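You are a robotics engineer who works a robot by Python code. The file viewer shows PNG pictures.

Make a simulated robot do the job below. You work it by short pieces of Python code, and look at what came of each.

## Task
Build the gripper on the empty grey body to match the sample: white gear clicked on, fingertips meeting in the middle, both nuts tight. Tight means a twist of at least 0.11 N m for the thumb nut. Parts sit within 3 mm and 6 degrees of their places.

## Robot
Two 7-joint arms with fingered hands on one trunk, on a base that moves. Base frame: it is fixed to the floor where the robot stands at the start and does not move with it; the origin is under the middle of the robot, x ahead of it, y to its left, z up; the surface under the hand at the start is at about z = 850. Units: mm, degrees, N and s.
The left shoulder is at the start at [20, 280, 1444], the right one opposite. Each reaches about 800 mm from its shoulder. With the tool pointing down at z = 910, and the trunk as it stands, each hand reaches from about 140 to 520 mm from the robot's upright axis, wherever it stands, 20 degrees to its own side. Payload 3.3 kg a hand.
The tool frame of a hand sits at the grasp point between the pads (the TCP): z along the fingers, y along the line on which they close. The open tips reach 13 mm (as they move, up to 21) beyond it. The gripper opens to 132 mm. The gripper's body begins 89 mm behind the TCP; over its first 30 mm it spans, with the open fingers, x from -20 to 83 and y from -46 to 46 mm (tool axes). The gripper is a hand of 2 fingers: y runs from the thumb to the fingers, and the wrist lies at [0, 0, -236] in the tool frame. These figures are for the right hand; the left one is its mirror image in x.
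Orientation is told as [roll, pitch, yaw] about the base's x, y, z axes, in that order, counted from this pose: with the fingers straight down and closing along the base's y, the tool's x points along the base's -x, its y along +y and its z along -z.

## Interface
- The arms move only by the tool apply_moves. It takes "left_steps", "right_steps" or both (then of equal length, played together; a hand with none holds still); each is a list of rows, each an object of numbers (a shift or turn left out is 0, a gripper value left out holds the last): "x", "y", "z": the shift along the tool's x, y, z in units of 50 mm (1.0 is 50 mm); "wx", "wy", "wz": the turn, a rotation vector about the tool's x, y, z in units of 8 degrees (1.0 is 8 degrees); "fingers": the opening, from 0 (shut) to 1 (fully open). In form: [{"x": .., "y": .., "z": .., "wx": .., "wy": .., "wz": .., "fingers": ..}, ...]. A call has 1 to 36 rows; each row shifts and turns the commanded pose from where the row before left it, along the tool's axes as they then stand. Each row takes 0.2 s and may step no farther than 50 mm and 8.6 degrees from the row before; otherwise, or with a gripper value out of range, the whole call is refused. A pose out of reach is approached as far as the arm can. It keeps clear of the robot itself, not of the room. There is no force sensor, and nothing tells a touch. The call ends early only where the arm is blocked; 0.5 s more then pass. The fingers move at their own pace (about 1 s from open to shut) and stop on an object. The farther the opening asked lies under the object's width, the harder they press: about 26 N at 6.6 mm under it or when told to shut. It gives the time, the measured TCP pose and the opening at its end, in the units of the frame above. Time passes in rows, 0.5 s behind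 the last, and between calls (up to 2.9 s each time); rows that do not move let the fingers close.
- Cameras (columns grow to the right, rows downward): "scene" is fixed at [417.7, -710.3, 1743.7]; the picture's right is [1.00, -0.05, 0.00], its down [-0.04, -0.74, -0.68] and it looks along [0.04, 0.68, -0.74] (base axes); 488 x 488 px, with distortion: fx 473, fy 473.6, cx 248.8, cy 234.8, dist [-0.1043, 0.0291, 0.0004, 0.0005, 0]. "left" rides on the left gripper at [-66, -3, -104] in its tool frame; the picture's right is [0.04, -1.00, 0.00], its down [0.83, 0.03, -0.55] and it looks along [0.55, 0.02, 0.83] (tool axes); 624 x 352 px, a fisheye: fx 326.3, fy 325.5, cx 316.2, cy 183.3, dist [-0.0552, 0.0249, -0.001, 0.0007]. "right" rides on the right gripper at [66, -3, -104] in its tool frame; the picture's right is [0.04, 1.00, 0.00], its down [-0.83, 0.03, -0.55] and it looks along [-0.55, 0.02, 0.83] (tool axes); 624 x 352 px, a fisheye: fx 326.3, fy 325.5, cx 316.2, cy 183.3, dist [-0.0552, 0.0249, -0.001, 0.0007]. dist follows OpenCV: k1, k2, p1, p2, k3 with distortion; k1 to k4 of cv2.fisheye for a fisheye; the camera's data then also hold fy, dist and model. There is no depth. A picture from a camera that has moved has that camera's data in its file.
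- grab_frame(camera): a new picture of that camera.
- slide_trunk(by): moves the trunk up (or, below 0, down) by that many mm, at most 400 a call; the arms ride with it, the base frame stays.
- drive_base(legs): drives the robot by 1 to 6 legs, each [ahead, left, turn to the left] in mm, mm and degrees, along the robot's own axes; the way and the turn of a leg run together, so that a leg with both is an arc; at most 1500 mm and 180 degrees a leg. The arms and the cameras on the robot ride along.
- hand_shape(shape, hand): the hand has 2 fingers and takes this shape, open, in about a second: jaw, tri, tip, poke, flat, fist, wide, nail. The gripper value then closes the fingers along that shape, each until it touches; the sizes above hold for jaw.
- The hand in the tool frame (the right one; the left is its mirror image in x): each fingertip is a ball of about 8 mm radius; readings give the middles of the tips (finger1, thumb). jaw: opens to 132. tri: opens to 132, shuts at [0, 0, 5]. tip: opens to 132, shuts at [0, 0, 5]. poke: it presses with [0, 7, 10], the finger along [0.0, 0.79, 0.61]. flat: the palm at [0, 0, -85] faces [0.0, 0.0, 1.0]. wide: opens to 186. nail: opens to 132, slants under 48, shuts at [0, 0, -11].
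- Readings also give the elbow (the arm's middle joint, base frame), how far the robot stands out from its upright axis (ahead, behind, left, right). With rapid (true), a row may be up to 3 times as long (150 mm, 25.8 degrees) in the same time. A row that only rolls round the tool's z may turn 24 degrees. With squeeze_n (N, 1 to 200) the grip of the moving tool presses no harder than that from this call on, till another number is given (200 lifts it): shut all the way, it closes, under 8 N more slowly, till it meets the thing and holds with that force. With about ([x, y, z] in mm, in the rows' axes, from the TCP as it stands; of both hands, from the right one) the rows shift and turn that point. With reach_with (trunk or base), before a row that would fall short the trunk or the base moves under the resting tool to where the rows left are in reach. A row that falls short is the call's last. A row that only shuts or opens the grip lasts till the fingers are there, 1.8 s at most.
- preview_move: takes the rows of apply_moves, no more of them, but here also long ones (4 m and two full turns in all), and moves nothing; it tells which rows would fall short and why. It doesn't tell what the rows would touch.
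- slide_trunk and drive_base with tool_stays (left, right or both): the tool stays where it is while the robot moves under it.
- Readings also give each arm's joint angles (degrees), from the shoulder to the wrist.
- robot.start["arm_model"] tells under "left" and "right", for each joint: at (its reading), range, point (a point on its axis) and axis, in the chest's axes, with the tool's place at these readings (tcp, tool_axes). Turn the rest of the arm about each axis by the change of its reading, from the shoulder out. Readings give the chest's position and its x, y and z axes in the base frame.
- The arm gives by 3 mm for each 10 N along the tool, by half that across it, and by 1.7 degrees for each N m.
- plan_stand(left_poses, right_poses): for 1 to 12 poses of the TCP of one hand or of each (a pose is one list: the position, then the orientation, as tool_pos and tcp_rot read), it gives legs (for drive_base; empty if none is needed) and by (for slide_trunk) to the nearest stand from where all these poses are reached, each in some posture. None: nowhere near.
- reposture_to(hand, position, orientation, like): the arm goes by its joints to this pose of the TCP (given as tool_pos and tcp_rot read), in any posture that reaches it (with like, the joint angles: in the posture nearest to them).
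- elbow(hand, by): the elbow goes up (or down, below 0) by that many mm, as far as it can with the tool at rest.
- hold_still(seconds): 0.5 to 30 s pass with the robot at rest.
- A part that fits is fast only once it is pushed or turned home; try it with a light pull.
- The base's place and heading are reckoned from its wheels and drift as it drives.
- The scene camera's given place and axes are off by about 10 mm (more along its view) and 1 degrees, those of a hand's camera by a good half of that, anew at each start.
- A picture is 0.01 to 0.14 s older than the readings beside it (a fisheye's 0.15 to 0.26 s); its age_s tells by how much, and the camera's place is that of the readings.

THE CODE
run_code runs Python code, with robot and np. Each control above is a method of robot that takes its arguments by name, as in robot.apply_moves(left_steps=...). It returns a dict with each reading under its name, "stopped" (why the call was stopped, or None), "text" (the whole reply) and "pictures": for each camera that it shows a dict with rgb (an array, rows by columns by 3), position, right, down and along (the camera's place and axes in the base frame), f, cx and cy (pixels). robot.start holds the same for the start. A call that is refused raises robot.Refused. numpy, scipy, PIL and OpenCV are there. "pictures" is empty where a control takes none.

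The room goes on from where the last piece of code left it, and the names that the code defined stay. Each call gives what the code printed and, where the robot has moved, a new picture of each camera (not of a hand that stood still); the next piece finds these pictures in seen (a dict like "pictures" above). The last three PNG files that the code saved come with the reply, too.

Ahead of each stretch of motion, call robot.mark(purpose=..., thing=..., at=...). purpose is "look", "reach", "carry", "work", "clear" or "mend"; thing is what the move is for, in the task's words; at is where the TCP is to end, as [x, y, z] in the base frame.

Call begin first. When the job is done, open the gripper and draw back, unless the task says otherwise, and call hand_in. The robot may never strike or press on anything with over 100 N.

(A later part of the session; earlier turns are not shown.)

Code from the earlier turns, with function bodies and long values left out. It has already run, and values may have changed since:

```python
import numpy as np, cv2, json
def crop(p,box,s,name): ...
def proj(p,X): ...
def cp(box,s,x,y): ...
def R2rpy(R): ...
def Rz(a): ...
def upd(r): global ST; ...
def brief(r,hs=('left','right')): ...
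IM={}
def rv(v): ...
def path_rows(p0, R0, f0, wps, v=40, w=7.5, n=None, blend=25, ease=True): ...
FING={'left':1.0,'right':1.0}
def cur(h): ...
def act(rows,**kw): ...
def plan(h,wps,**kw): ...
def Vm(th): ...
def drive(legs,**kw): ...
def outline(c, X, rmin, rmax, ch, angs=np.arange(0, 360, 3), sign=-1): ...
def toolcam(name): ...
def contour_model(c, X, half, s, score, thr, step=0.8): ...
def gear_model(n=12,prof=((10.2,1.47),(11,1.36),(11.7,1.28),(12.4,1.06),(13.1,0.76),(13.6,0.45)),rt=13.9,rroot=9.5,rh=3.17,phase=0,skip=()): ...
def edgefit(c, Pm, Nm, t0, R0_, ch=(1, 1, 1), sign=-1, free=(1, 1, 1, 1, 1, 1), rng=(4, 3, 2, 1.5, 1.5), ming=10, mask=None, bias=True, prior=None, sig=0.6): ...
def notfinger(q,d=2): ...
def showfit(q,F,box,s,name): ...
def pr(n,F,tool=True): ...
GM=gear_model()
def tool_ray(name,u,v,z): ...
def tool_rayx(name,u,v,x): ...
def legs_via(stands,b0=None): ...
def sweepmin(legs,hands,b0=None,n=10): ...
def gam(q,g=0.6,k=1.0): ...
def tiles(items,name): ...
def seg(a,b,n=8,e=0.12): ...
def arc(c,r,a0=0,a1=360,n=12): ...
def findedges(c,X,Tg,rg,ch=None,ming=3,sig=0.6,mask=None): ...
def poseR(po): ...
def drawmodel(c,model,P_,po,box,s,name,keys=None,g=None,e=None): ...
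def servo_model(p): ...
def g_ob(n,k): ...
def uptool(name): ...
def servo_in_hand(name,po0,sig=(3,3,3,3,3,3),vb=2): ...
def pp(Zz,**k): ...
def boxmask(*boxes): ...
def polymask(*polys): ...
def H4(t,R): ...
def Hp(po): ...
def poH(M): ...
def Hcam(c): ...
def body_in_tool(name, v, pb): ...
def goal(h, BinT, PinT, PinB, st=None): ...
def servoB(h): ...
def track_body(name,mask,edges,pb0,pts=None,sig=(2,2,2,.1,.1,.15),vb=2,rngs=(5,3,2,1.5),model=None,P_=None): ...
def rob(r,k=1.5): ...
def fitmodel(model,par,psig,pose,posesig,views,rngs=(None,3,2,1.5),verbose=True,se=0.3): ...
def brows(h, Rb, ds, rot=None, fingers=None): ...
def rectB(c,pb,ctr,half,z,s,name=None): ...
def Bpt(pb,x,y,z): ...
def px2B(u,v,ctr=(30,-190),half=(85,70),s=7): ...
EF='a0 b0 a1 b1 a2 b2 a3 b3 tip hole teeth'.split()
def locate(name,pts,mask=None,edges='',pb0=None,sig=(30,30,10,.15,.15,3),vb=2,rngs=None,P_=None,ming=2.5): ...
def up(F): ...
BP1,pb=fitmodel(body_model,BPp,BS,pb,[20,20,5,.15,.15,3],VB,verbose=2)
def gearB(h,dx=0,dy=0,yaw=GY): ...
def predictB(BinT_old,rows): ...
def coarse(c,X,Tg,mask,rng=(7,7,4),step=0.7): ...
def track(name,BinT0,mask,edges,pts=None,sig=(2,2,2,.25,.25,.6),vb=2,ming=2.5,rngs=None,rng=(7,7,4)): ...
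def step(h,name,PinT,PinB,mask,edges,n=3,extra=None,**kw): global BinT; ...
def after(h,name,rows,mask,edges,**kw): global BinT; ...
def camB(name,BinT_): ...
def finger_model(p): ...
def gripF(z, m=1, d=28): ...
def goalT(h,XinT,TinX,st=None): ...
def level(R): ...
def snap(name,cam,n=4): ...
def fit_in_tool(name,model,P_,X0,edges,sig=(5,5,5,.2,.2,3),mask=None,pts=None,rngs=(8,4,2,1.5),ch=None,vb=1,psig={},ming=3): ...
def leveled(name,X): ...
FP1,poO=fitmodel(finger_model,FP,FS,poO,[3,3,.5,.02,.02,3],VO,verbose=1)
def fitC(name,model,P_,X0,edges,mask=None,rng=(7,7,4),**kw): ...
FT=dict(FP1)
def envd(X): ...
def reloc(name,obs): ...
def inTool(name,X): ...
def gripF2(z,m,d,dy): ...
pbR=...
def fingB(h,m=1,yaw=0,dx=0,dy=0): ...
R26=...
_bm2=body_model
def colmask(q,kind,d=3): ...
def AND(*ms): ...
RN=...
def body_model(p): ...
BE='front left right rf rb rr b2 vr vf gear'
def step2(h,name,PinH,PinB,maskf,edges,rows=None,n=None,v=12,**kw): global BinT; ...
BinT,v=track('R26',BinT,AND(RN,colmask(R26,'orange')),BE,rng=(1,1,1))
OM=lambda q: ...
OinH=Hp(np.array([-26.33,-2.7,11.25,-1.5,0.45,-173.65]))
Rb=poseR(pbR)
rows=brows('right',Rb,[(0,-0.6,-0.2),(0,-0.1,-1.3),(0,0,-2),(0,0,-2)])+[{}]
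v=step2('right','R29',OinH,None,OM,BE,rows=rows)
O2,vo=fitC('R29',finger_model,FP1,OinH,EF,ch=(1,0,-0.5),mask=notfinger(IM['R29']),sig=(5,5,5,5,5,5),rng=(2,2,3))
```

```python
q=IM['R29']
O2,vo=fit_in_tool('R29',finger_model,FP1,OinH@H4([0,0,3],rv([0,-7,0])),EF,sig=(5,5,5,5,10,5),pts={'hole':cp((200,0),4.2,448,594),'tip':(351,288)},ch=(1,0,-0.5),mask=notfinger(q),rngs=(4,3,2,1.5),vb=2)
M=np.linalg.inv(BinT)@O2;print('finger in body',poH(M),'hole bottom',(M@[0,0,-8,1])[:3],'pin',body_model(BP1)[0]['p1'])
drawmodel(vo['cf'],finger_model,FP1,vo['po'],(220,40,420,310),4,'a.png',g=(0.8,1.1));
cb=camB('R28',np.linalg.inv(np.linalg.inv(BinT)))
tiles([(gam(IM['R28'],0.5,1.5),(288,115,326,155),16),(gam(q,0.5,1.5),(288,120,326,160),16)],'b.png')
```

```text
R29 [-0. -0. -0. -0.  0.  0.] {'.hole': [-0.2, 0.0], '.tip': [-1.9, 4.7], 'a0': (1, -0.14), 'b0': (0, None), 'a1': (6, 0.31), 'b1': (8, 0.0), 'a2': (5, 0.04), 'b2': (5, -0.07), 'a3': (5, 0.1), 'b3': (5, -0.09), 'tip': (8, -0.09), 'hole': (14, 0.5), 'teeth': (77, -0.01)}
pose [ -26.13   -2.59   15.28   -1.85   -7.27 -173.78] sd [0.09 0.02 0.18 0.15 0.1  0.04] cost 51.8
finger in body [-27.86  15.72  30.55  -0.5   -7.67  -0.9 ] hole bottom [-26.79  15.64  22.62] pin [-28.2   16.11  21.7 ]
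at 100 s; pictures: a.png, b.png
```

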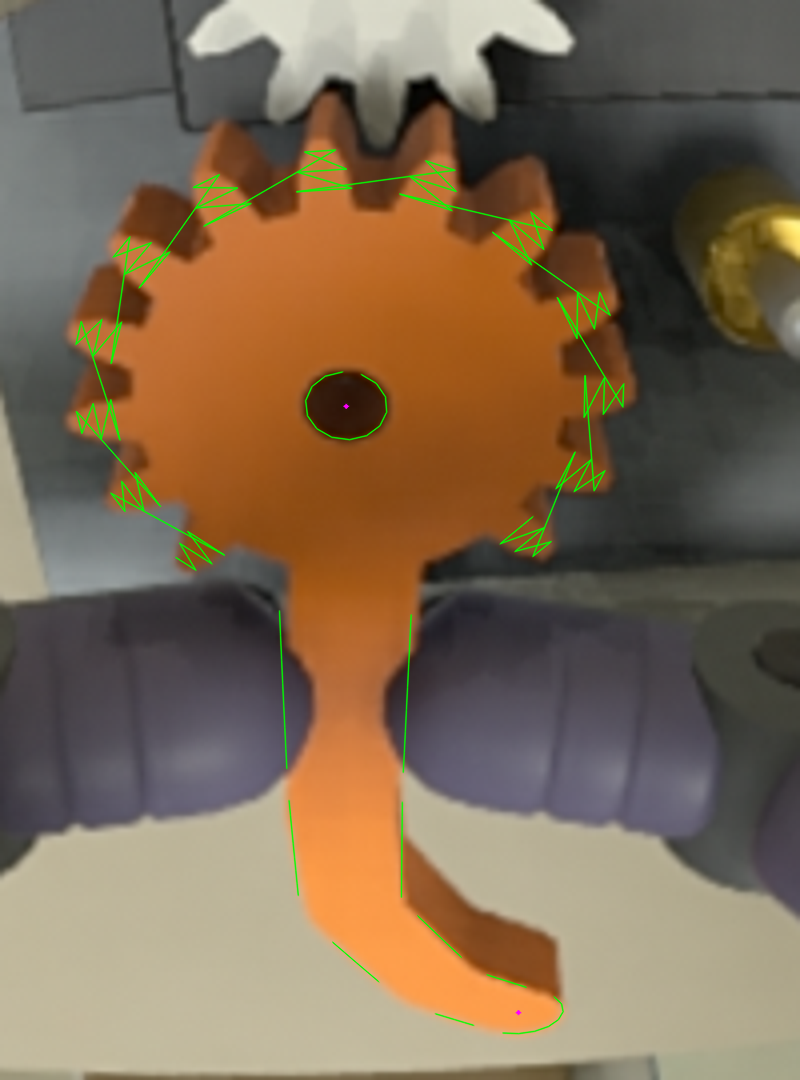

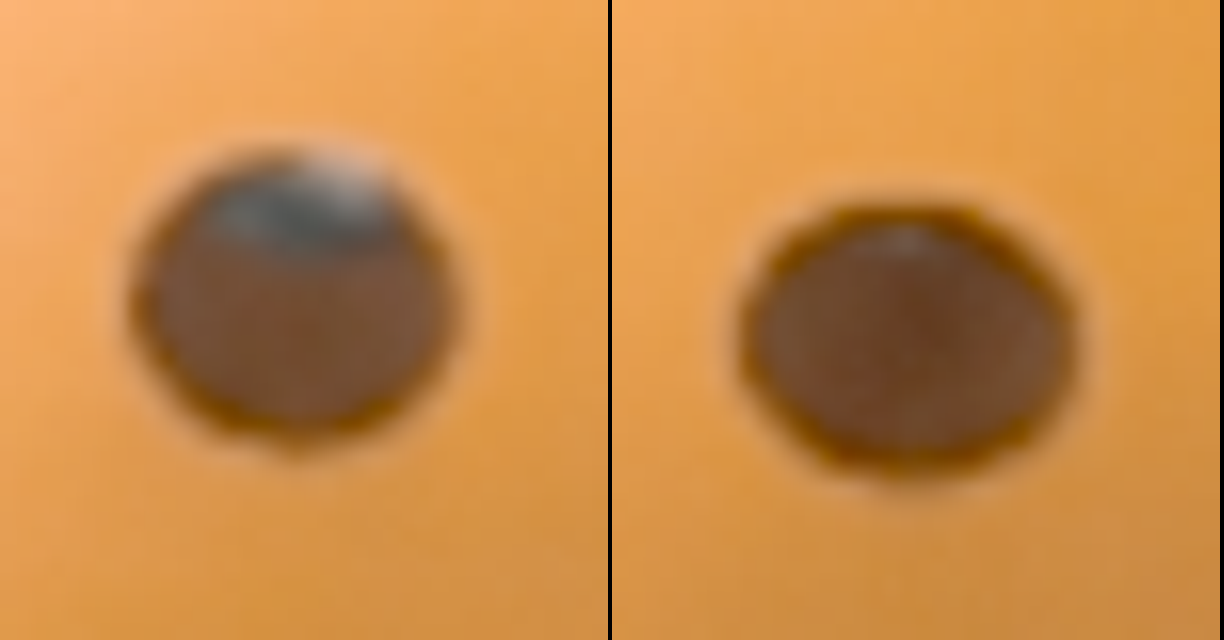

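```python
robot.mark(purpose='mend',thing='orange finger',at=[552,-319,907])
rows=brows('right',Rb,[(0,0,1.5),(0,0,1.5)])+[{'fingers':0.0},{},{}]
r=act({'right':rows},squeeze_n=16)
q=snap('R30','right',4);BinT,v=track('R30',predictB(BinT,rows),OM(q),BE,vb=1)
def fitO(name,X0,m=1,vb=1):
    q=IM[name];P_=FP1 if m>0 else FT;ch=(1,0,-0.5) if m>0 else (-1,1,0.5)
    best=None
    for dp in(0,4,-4):
        X1=X0@H4([-26,0,0],np.eye(3))@H4([0,0,0],rv([0,dp,0]))@H4([26,0,0],np.eye(3))
        X,vo=fitC(name,finger_model,P_,X1,EF,ch=ch,mask=notfinger(q),sig=(5,5,5,5,10,5),rng=(2,2,2),rngs=(5,3,2,1.5),vb=0)
        sc=len(vo['e'])
        c=vo['cf'];cu=finger_model(P_)[1];Xs=np.vstack([cu[k][0] for k in EF])@X[:3,:3].T+X[:3,3];Tg=np.vstack([cu[k][1] for k in EF])@X[:3,:3].T
        e,nu,ok=findedges(c,Xs,Tg,1.5,ch=ch,mask=notfinger(q));sc=(np.linalg.norm(e-proj(c,Xs),axis=1)[ok]<0.6).sum()
        if best is None or sc>best[0]: best=(sc,X,vo)
    sc,X,vo=best;M=np.linalg.inv(BinT)@X
    print('inliers',sc,'in hand',poH(X),'\nin body',poH(M),'hole bottom - pin',(M@[0,0,-8,1])[:3]-[BP1['bx'],m*BP1['by'],0]);return X,vo
OinH,vo=fitO('R30',O2)
drawmodel(vo['cf'],finger_model,FP1,vo['po'],(200,20,440,320),3.6,'a.png',g=(0.8,1.1));
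```

```text
t 100.7 stopped None base [140.0, -418.3, 29.2] chest [146.7, -416.2, 1264.4]
right [553.0, -319.6, 907.7] [-1.3, 0.4, -166.8] w 3.6 tips [[0.3, 8.5, -11.0], [0.7, -11.8, -12.7]] q [101.0, 4.9, -120.9, 85.9, -59.4, 11.6, -82.5] el [549.6, -514.9, 1304.7]
pose [ -55.     10.04  -16.84   -1.46    0.21 -173.19] sd [0.06 0.03 0.12 0.09 0.17 0.08] cost 37.3
inliers 118 in hand [ -26.02   -2.56   15.01    0.33   -7.43 -173.05] 
in body [-27.4   15.13  32.14   1.8   -7.64  -0.05] hole bottom - pin [ 1.87 -0.73 24.22]
at 101 s; pictures: scene, right, a.png
```

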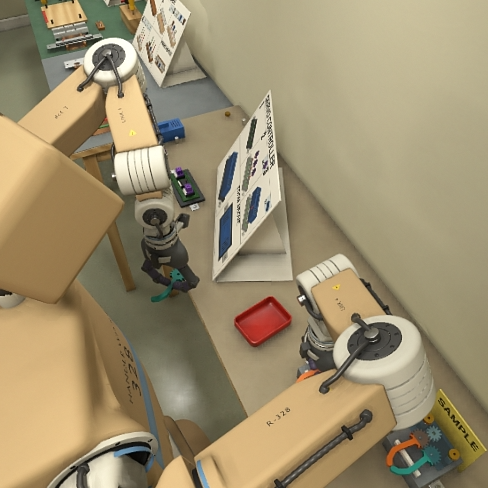

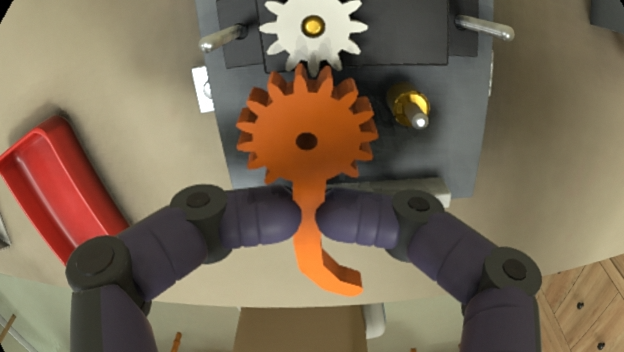

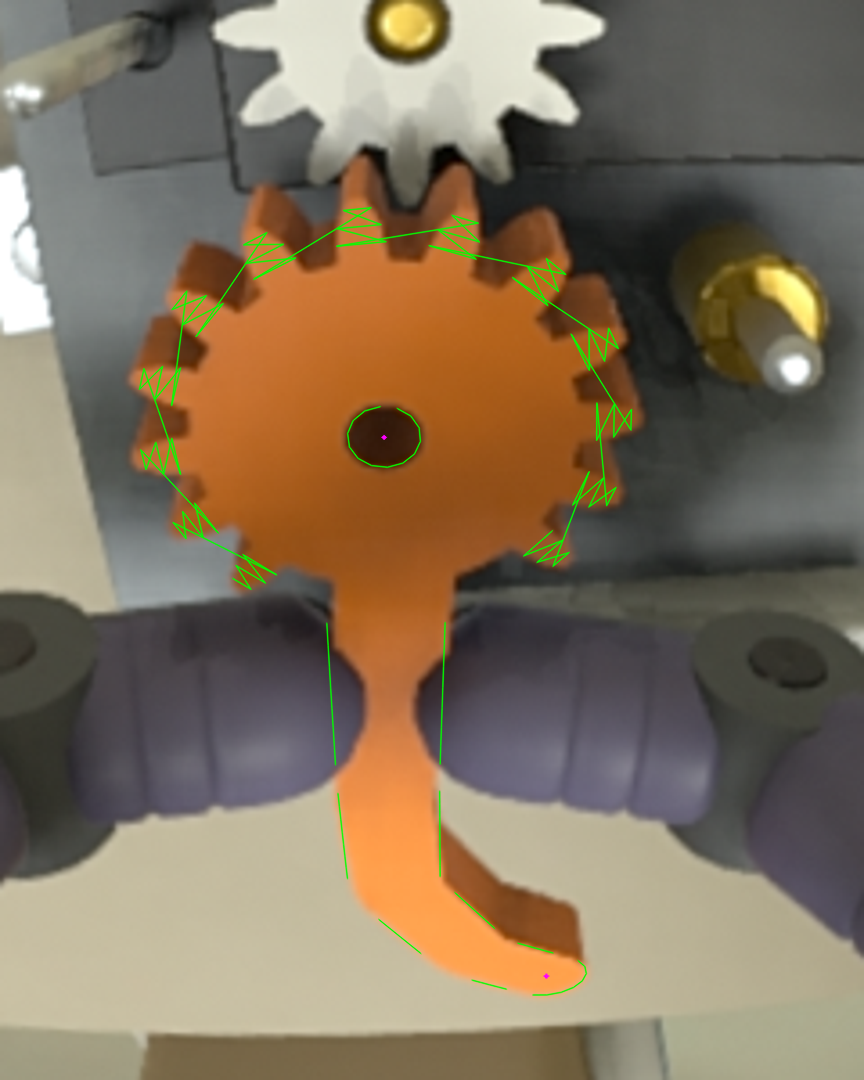

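```python
import inspect
crop(IM['R30'],(0,0,624,352),2.2,'a.png'); print(list(IM.keys())); print(FP1, BP1)
```

```text
['S0', 'L0', 'R0', 'L1', 'L2', 'R2', 'L3', 'L4', 'S1', 'L5', 'R3', 'R4', 'R5', 'R6', 'R7', 'R8', 'L6', 'R9', 'L7', 'L8', 'L9', 'L10', 'L11', 'L12', 'R10', 'R11', 'R12', 'R13', 'R14', 'R15', 'R16', 'R17', 'R18', 'R19', 'R20', 'R21', 'R22', 'R23', 'R24', 'L13', 'L14', 'L15', 'L16', 'L17', 'R25', 'L18', 'R26', 'R27', 'R28', 'R29', 'R30']
{'m': 1, 'w': np.float64(4.576814365524877), 'x1': -36, 'y1': np.float64(3.1666114979953153), 'x2': np.float64(-52.94375373185086), 'y2': np.float64(4.19637802929237), 'x3': np.float64(-67.69018286036034), 'y3': np.float64(-3.420015805173582), 'x4': np.float64(-73.15212543075425), 'y4': -11.2, 'rh': np.float64(2.505649211193313), 'ph': np.float64(0.23712692734479215), 'k': 1, 'tw': np.float64(-0.014873766618276475)} {'xf': np.float64(-72.92436664990613), 'xb': np.float64(25.707447989396265), 'w': np.float64(49.67668325378102), 'H': np.float64(39.16512700788581), 'px': np.float64(14.358793757345437), 'py': np.float64(28.353094790946336), 'sy': np.float64(35.47247536774884), 'hs': np.float64(32.46960592536066), 'rs': 2, 'bx': np.float64(-28.20408750339453), 'by': np.float64(16.11314353468466), 'rb': np.float64(5.542052616349699), 'hb': np.float64(11.365579576892843), 'rp': 2.3, 'hp': np.float64(21.69907222562087), 'r0': np.float64(-67.95298369043041), 'r1': np.float64(-61.196464086526035), 'rw': np.float64(33.82443899534051), 'rh': np.float64(11.813353401925058), 'shx': 0.0, 'shy': np.float64(11.763342623009759), 'shz': np.float64(17.7584453737881), 'vy': np.float64(-0.18788879850385654), 'vx': np.float64(-0.2911304134247035), 'vyy': np.float64(0.33122929732114015), 'a': np.float64(27.51528598816313), 'b': np.float64(13.68203453208539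), 'ta': np.float64(41.61386982063801), 'tb': np.float64(11.907490003541843), 'vt': np.float64(10.463951756458822), 'tt': np.float64(2.97667024931256), 'gx': np.float64(-0.4383896597299219), 'gy': np.float64(11.711711799237177), 'gz': np.float64(20.179874838819874), 'gph': -4.36}
at 101 s; pictures: a.png
```

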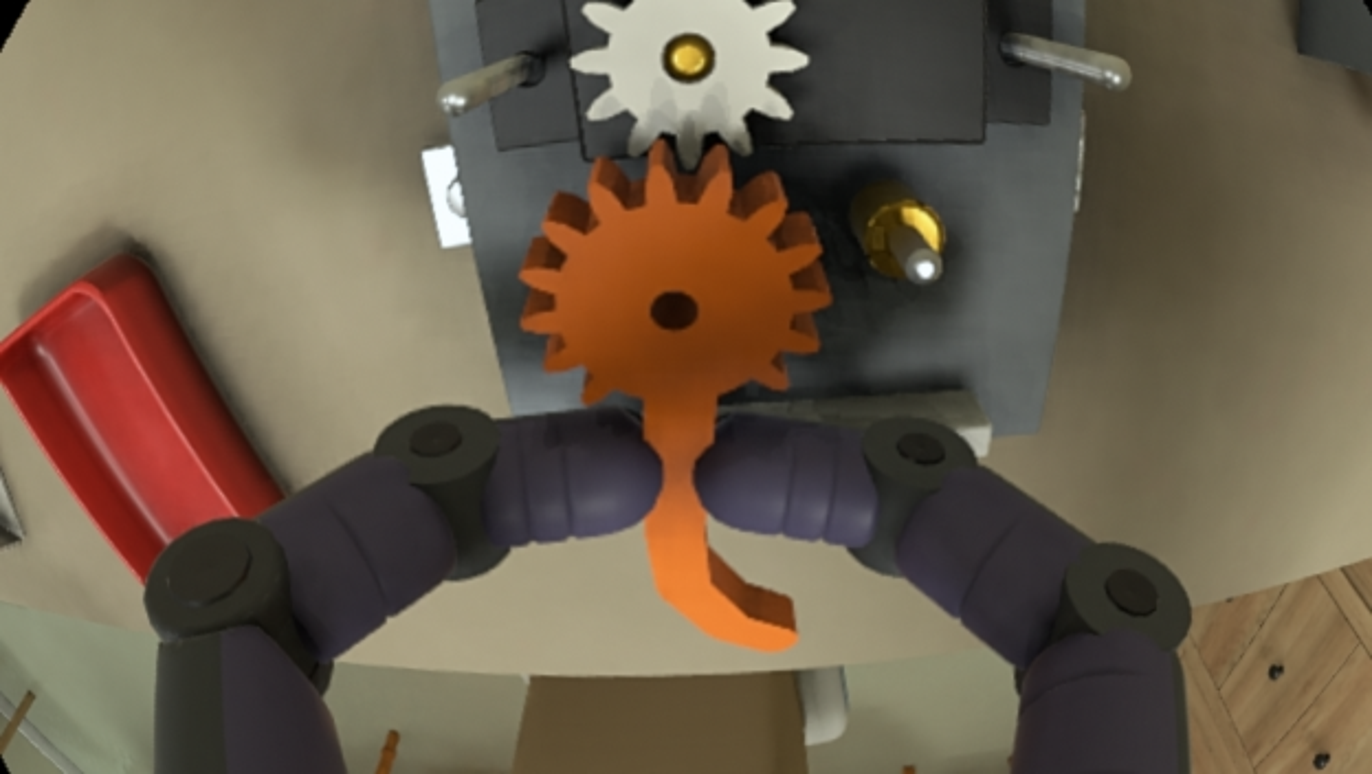

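```python
robot.mark(purpose='mend',thing='orange finger',at=[553,-319,912])
p2,R2_=goal('right',BinT,OinH,fingB(34.5,yaw=-0.4));print(cur('right')[0],p2,R2rpy(R2_))
vv=step2('right','R31',OinH,fingB(34.5,yaw=-0.4),OM,BE,n=4)
OinH2,vo=fitO('R31',OinH)
drawmodel(vv['cf'],body_model,BP1,vv['po'],(150,0,520,240),3.6,'a.png',keys=BE.split())
drawmodel(vo['cf'],finger_model,FP1,vo['po'],(200,30,420,320),3.6,'b.png',keys=EF)
```

```text
[ 553.  -319.6  907.7] [ 550.27 -319.73  913.62] [   1.41   -6.97 -167.47]
t 101.8 stopped None base [139.9, -418.3, 29.2] chest [146.7, -416.0, 1264.4]
right [549.0, -319.6, 914.5] [1.4, -6.9, -167.3] w 3.6 tips [[0.3, 8.5, -11.0], [0.7, -11.8, -12.7]] q [100.6, 1.0, -122.4, 74.9, -62.2, 24.5, -88.5] el [540.4, -495.5, 1300.7]
R31 [ 0.  0.  0. -0.  0. -0.] {'front': (1, -0.13), 'left': (7, 0.53), 'right': (8, -0.35), 'rf': (0, None), 'rb': (6, 0.41), 'rr': (3, -0.27), 'b2': (6, 0.06), 'vr': (3, 0.42), 'vf': (7, 0.12), 'gear': (52, -0.3)}
pose [ -59.78    9.    -15.98    0.54   -6.64 -172.25] sd [0.05 0.04 0.14 0.09 0.12 0.07] cost 44.8
part in body [-28.1   16.34  34.32  -0.3   -0.8   -0.78] error [ 0.1   0.22 -0.18 -0.3  -0.8  -0.38]
inliers 122 in hand [ -26.13   -2.57   14.73    0.51   -6.93 -173.06] 
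in body [-28.02  16.33  34.03  -0.13  -0.3   -0.8 ] hole bottom - pin [ 0.22  0.2  26.03]
at 102 s; pictures: scene, right, a.png, b.png
```

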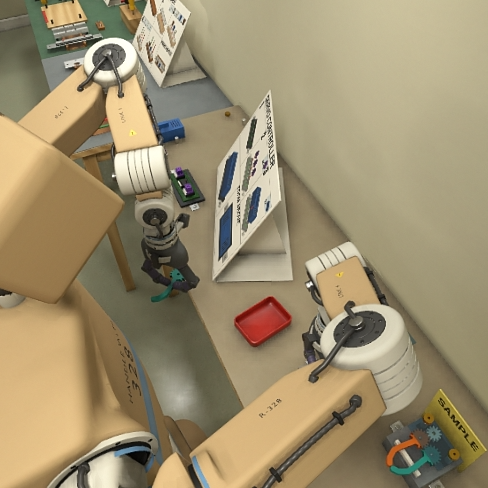

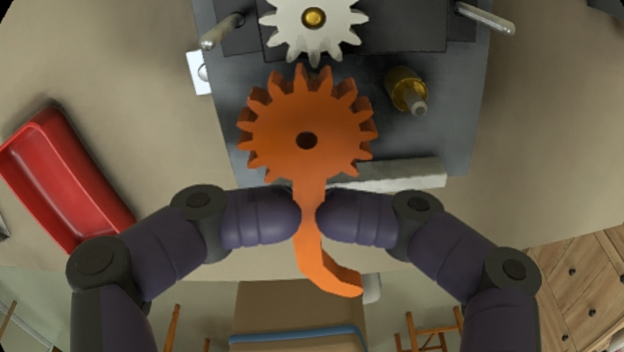

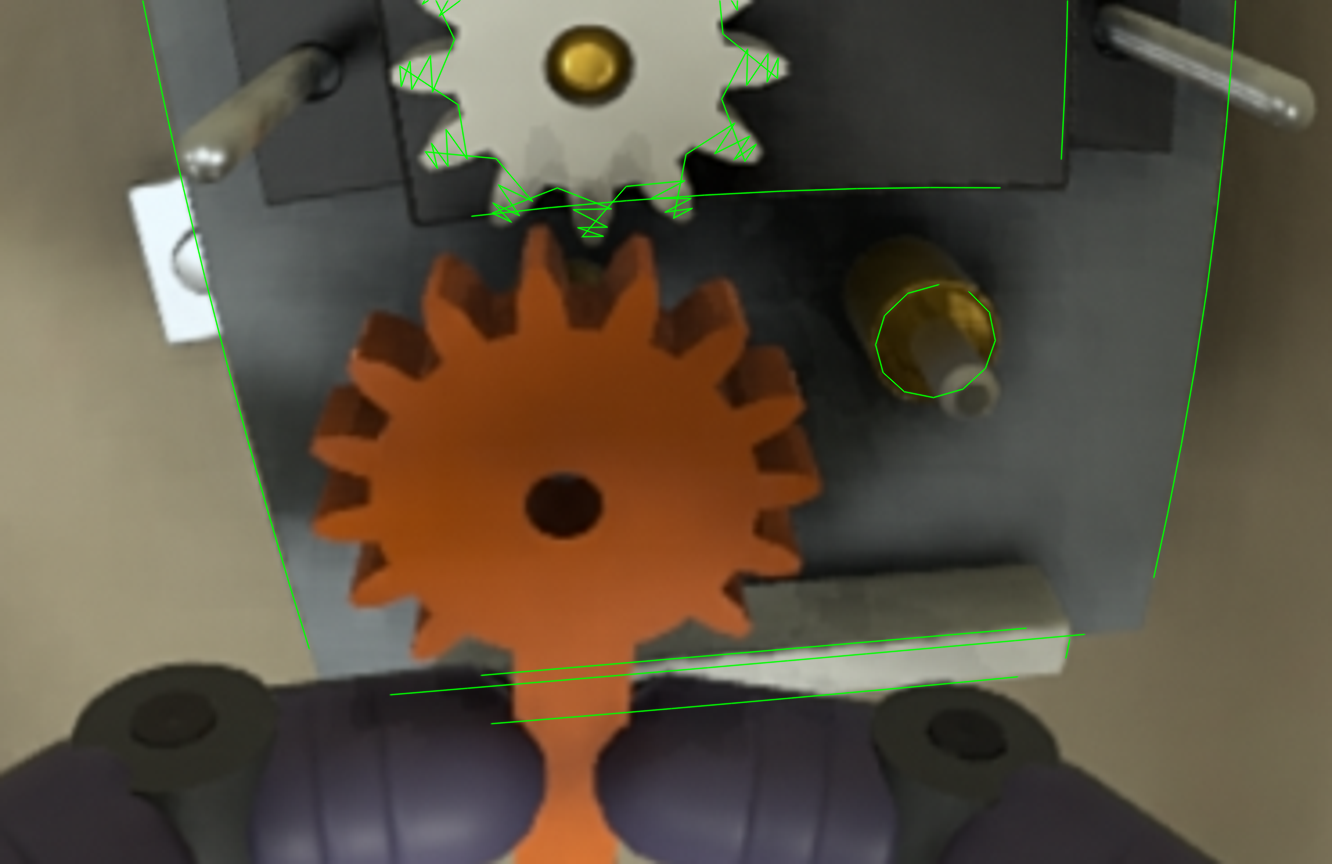

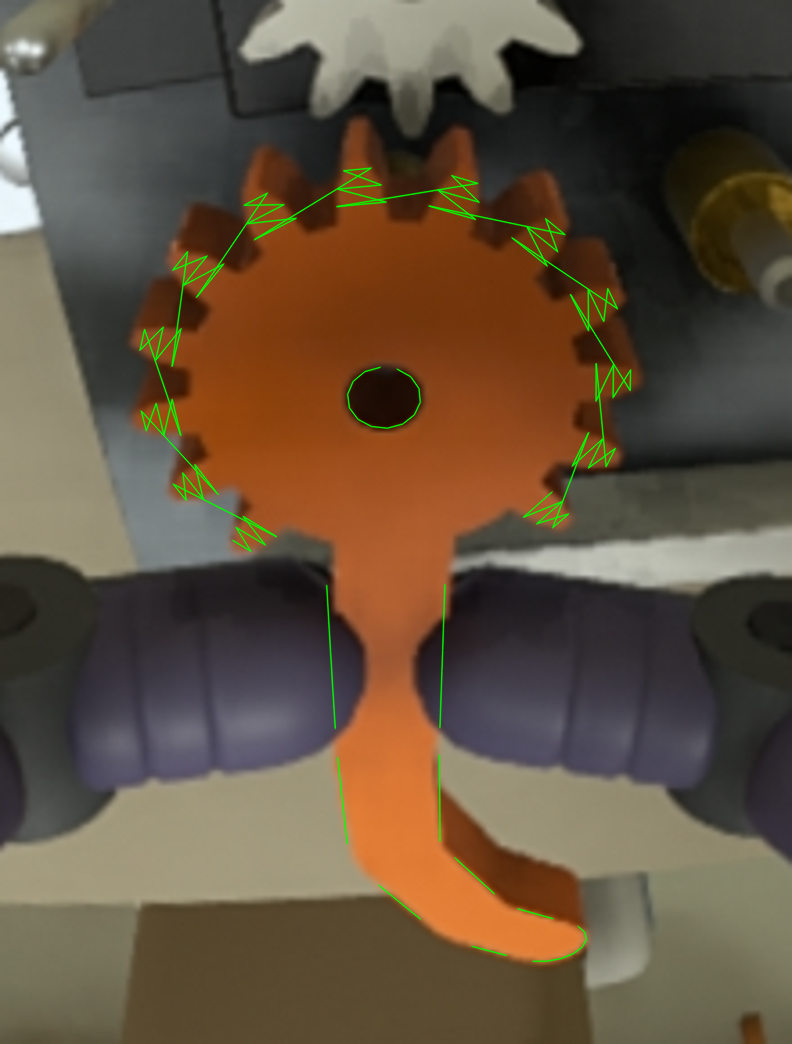

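```python
OinH=OinH2
robot.mark(purpose='carry',thing='orange finger',at=[549,-319,900])
vv=step2('right','R32',OinH,fingB(31.0,yaw=-0.4,dx=-0.1),OM,BE,n=1)
OinH2,vo=fitO('R32',OinH)
crop(IM['R32'],(150,0,520,240),3.6,'a.png')
```

```text
t 102.3 stopped None base [139.9, -418.3, 29.2] chest [146.7, -416.1, 1264.4]
right [548.9, -319.6, 909.5] [1.3, -7.3, -166.9] w 3.6 tips [[0.3, 8.5, -11.0], [0.7, -11.8, -12.7]] q [100.1, 0.8, -122.8, 74.0, -61.9, 25.0, -89.4] el [540.8, -495.0, 1297.0]
R32 [ 0.  0. -0.  0. -0. -0.] {'front': (1, -0.82), 'left': (8, 0.3), 'right': (7, -0.4), 'rf': (2, -0.39), 'rb': (6, 0.39), 'rr': (3, -0.24), 'b2': (5, 0.4), 'vr': (3, 0.4), 'vf': (7, 0.57), 'gear': (50, -0.28)}
pose [ -61.47    9.74  -14.85    0.59   -7.47 -172.32] sd [0.05 0.04 0.13 0.08 0.12 0.07] cost 41.1
part in body [-29.25  17.27  33.5   -0.18   0.53  -0.75] error [-0.95  1.16  2.5  -0.18  0.53 -0.35]
inliers 119 in hand [ -26.1    -2.58   14.68    0.5    -6.93 -173.08] 
in body [-29.29  17.28  33.45  -0.19   0.53  -0.77] hole bottom - pin [-1.16  1.14 25.45]
at 102 s; pictures: scene, right, a.png
```

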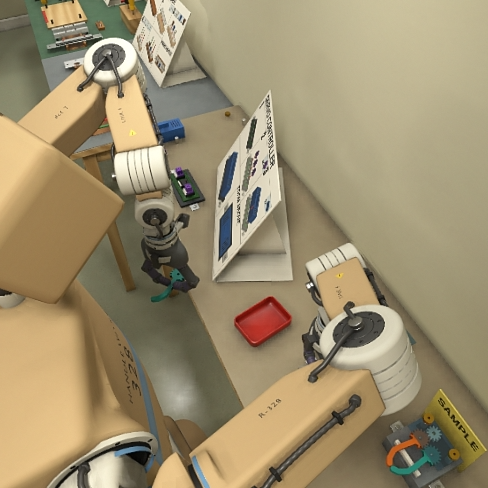

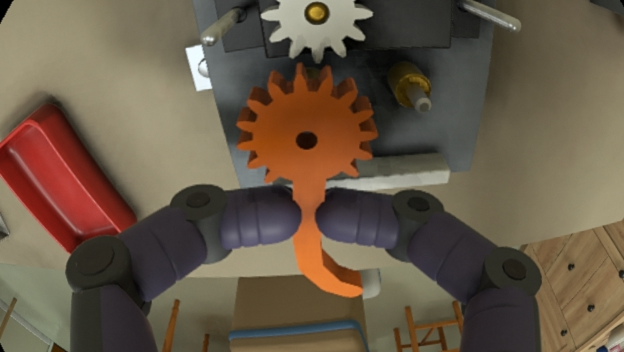

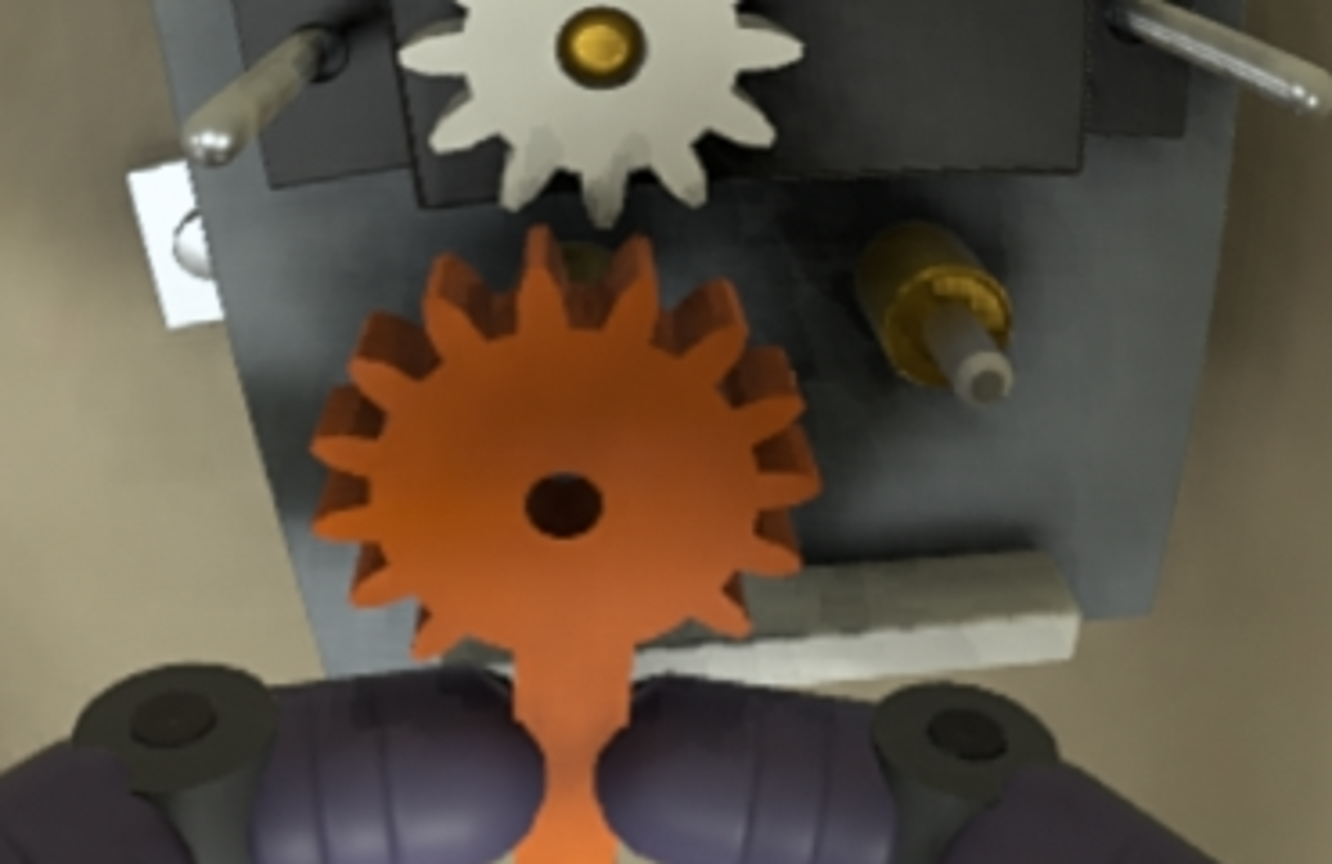

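```python
OinH=OinH2
vv=step2('right','R33',OinH,fingB(31.0,yaw=-0.4,dx=-0.1),OM,BE,n=1)
OinH2,vo=fitO('R33',OinH)
crop(IM['R33'],(150,0,520,240),3.6,'a.png')
```

```text
t 102.9 stopped None base [139.9, -418.3, 29.2] chest [146.5, -416.1, 1264.5]
right [550.3, -321.2, 907.3] [1.0, -7.0, -166.7] w 3.6 tips [[0.3, 8.5, -11.0], [0.7, -11.8, -12.7]] q [99.9, 1.4, -122.8, 74.7, -61.4, 23.8, -89.3] el [544.5, -500.0, 1298.8]
R33 [-0. -0.  0.  0. -0.  0.] {'front': (3, -0.86), 'left': (5, 0.38), 'right': (8, -0.4), 'rf': (0, None), 'rb': (3, 0.13), 'rr': (3, -0.19), 'b2': (4, 0.2), 'vr': (3, 0.5), 'vf': (6, 0.85), 'gear': (52, -0.29)}
pose [ -60.28    8.73  -10.66    0.33   -7.52 -172.83] sd [0.05 0.04 0.13 0.09 0.12 0.07] cost 45.6
part in body [-28.9   15.66  29.29   0.14   0.58  -0.26] error [-0.6  -0.45 -1.71  0.14  0.58  0.14]
inliers 125 in hand [ -26.02   -2.67   15.06    0.49   -7.56 -172.92] 
in body [-28.92  15.76  29.67   0.14  -0.05  -0.1 ] hole bottom - pin [-0.71 -0.33 21.67]
at 103 s; pictures: scene, a.png
```

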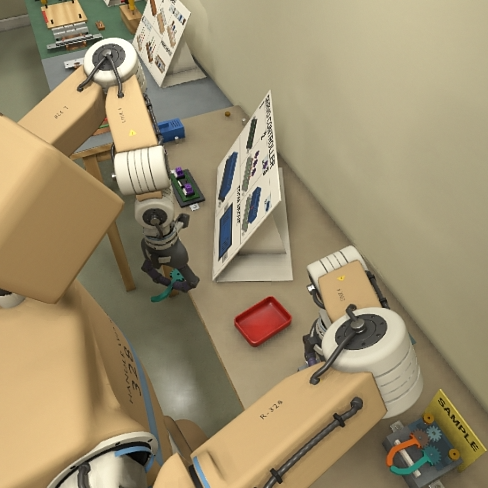

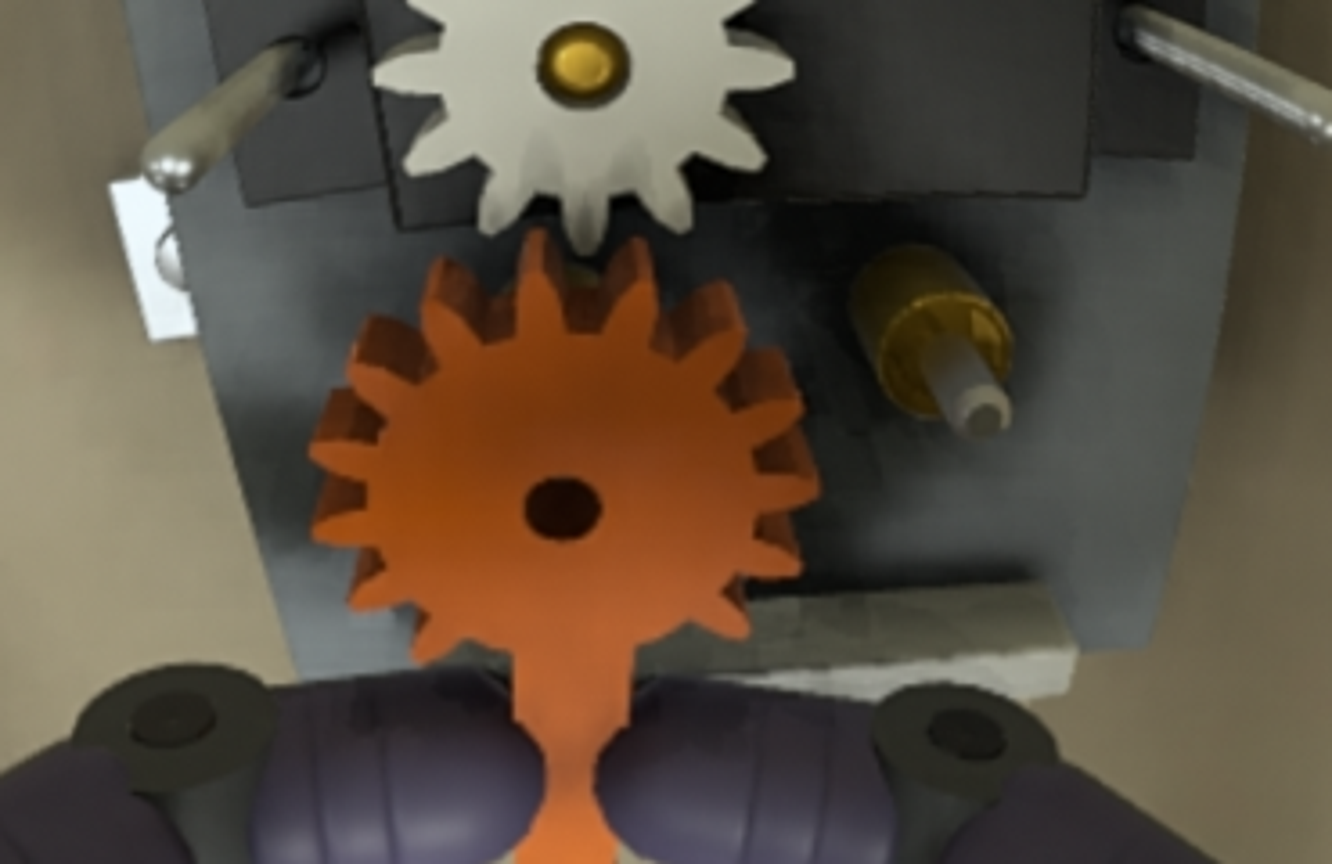

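```python
OinH=OinH2
rows=brows('right',Rb,[(0.6,0.3,-0.3),(0,0,-0.9)])+[{}]
vv=step2('right','R34',OinH,None,OM,BE,rows=rows)
OinH2,vo=fitO('R34',OinH)
crop(IM['R34'],(150,0,520,240),3.6,'a.png')
```

```text
t 103.6 stopped None base [139.9, -418.3, 29.2] chest [145.4, -415.5, 1264.4]
right [550.3, -320.5, 906.9] [1.2, -6.8, -166.8] w 3.5 tips [[0.3, 8.5, -11.0], [0.7, -11.8, -12.7]] q [99.7, 1.2, -123.0, 74.2, -61.3, 23.9, -89.5] el [540.8, -498.0, 1297.5]
R34 [ 0.  0. -0.  0. -0.  0.] {'front': (1, -0.21), 'left': (6, 0.21), 'right': (8, -0.24), 'rf': (0, None), 'rb': (1, -0.09), 'rr': (2, -0.08), 'b2': (5, 0.02), 'vr': (3, 0.39), 'vf': (4, -0.46), 'gear': (55, -0.23)}
pose [ -58.59    9.01   -9.19    0.32   -7.29 -172.84] sd [0.05 0.03 0.12 0.08 0.12 0.07] cost 36.9
part in body [-27.53  15.8   27.89   0.16  -0.27  -0.08] error [ 0.79 -0.26 -0.58  0.02 -0.23  0.01]
inliers 123 in hand [ -25.5    -2.68   16.7     0.09  -10.94 -172.74] 
in body [-27.84  15.89  29.58  -0.22  -3.65   0.12] hole bottom - pin [ 0.88 -0.26 21.59]
at 104 s; pictures: scene, a.png
```

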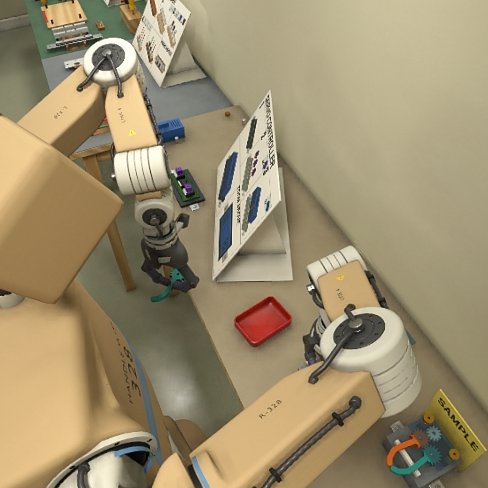

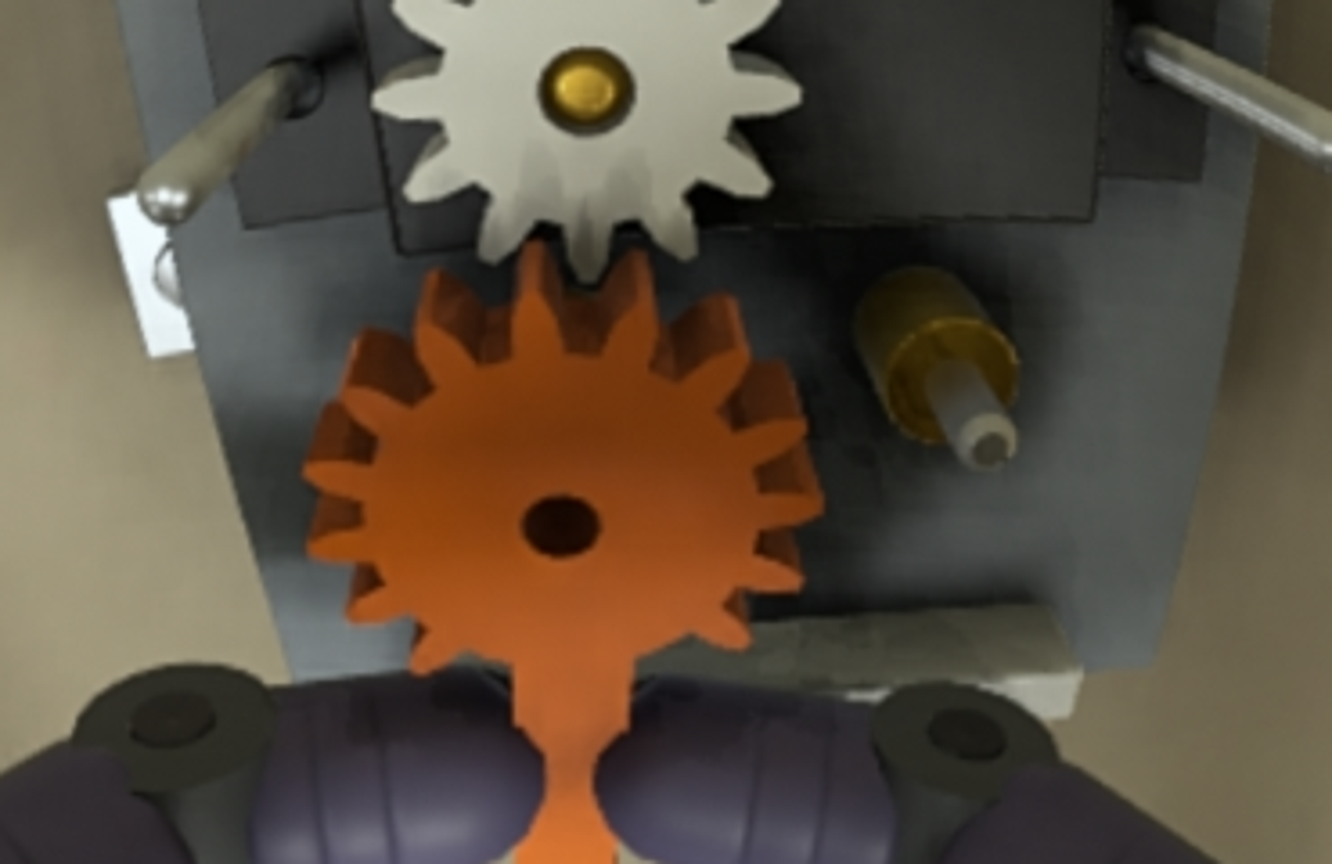

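```python
OinH=OinH2
r=upd(robot.hold_still(seconds=1.0));brief(r,['right'])
q=snap('R35','right',4);B0=BinT.copy();BinT,vv=track('R35',B0,OM(q),BE,vb=1)
print(poH(np.linalg.inv(BinT)@OinH)-poH(np.linalg.inv(B0)@OinH))
OinH2,vo=fitO('R35',OinH)
print(r['text'])
```

```text
t 104.6 stopped None base [139.9, -418.3, 29.2] chest [145.4, -415.5, 1264.4]
right [550.3, -320.5, 906.8] [1.2, -6.8, -166.8] w 3.5 tips [[0.3, 8.5, -11.0], [0.7, -11.8, -12.7]] q [99.7, 1.1, -123.0, 74.2, -61.3, 23.9, -89.5] el [540.8, -498.0, 1297.5]
pose [ -58.61    9.     -8.57    0.55   -7.5  -172.72] sd [0.06 0.04 0.12 0.08 0.13 0.07] cost 46.9
[ 0.04  0.18 -0.59 -0.25  0.21 -0.11]
inliers 123 in hand [ -25.25   -2.57   17.13    0.08  -11.97 -172.93] 
in body [-28.    15.99  29.45  -0.51  -4.47  -0.17] hole bottom - pin [ 0.82 -0.19 21.48]
t: 104.6
left_tool_pos: [280.5, -143.4, 978.6]
left_tcp_rot: [0.1, 0.0, 64.1]
left_grip_width: 6.9
left_shape: nail
left_fingertips: [[-0.1, 9.0, -11.5], [-0.6, -11.6, -12.5]]
left_joint angles: [112.2, 20.5, -109.4, 136.9, -67.8, 5.5, -31.0]
left_elbow: [216.6, 31.7, 1359.9]
right_tool_pos: [550.3, -320.5, 906.8]
right_tcp_rot: [1.2, -6.8, -166.8]
right_grip_width: 3.5
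right_shape: nail
right_fingertips: [[0.3, 8.5, -11.0], [0.7, -11.8, -12.7]]
right_joint angles: [99.7, 1.1, -123.0, 74.2, -61.3, 23.9, -89.5]
right_elbow: [540.8, -498.0, 1297.5]
trunk travel left (down, up): [-546.0, 215.0]
robot x, y, heading: [139.9, -418.3, 29.2]
stands out: [513.0, 312.0, 429.0, 344.0]
chest position: [145.4, -415.5, 1264.4]
chest axes: [[0.8735, 0.4866, -0.0145], [-0.4867, 0.8736, -0.0007], [0.0124, 0.0076, 0.9999]]
at 105 s; pictures: scene
```

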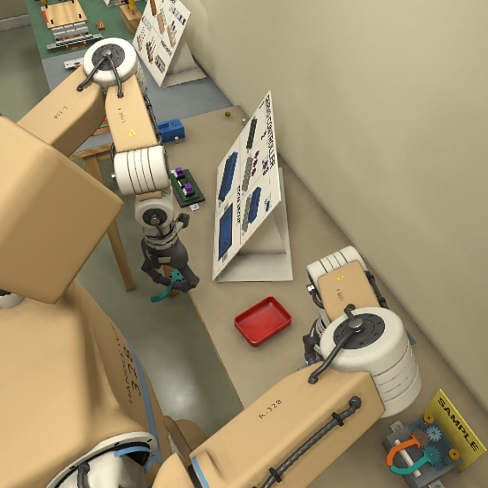

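```python
OinH=OinH2
rows=brows('right',Rb,[(-0.75,0.15,0)])+[{}]*4
vv=step2('right','R36',OinH,None,OM,BE,rows=rows,vb=1)
OinH2,vo=fitO('R36',OinH)
print(IM['R36'].get('age_s'),[k for k in IM['R36']])
```

```text
t 105.7 stopped None base [140.0, -418.3, 29.2] chest [145.8, -415.2, 1264.3]
right [550.0, -320.9, 906.9] [1.0, -6.7, -166.7] w 4.0 tips [[0.3, 8.5, -11.0], [0.7, -11.8, -12.7]] q [99.7, 1.3, -122.9, 74.6, -61.3, 23.7, -89.3] el [542.3, -497.3, 1296.1]
pose [ -58.83    8.85   -8.79    0.36   -7.2  -172.85] sd [0.05 0.04 0.12 0.08 0.13 0.07] cost 35.0
part in body [-28.41  15.69  29.61  -0.3   -4.77  -0.05] error [ 0.35 -0.44  0.16  0.21 -0.3   0.12]
inliers 124 in hand [ -25.39   -2.72   16.75    0.17  -11.23 -172.72] 
in body [-28.3   15.82  29.22  -0.18  -4.03   0.15] hole bottom - pin [ 0.47 -0.31 21.24]
0.256 ['position', 'right', 'down', 'along', 'f', 'cx', 'cy', 'fy', 'dist', 'model', 'age_s', 'rgb', 'r', 'st', 'cam', 'ep']
at 106 s; pictures: scene
```

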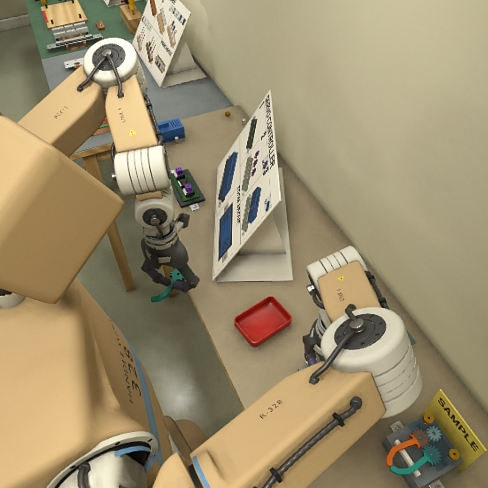

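```python
OinH=OinH2
p2,R2_=goal('right',BinT,OinH,fingB(27.3,yaw=-0.2,dx=0.05,dy=-0.2))
p,R=cur('right');print(Rb.T@(p2-p))
r1=brows('right',Rb,[(-0.35,0.05,0)])+[{}]
p1=p+Rb@[-0.35,0.05,0]
r2=path_rows(p1,R,FING['right'],[(p2,R2_,None)],n=4,ease=False)[0]
rows=r1+r2+[{}]*3
vv=step2('right','R37',OinH,None,OM,BE,rows=rows,vb=1)
OinH2,vo=fitO('R37',OinH)
crop(IM['R37'],(150,0,520,240),3.6,'a.png')
```

```text
[-0.73  0.3   0.04]
t 107.6 stopped None base [139.9, -418.3, 29.2] chest [147.4, -415.6, 1263.8]
right [550.4, -321.5, 905.9] [1.4, -10.7, -167.1] w 3.3 tips [[0.3, 8.5, -11.0], [0.7, -11.8, -12.7]] q [98.9, -0.4, -124.5, 68.6, -62.0, 30.3, -93.0] el [536.0, -493.2, 1291.7]
pose [ -60.25    8.42   -5.36   -0.04  -11.13 -172.67] sd [0.05 0.03 0.12 0.08 0.11 0.06] cost 36.2
part in body [-28.27  15.48  28.11   0.2   -0.1   -0.06] error [-0.11 -0.43  0.81  0.2  -0.1   0.14]
inliers 127 in hand [ -26.01   -3.16   15.71    0.08   -9.08 -172.19] 
in body [-27.8   15.84  26.96   0.22   2.06   0.48] hole bottom - pin [ 0.11 -0.24 18.96]
at 108 s; pictures: scene, right, a.png
```

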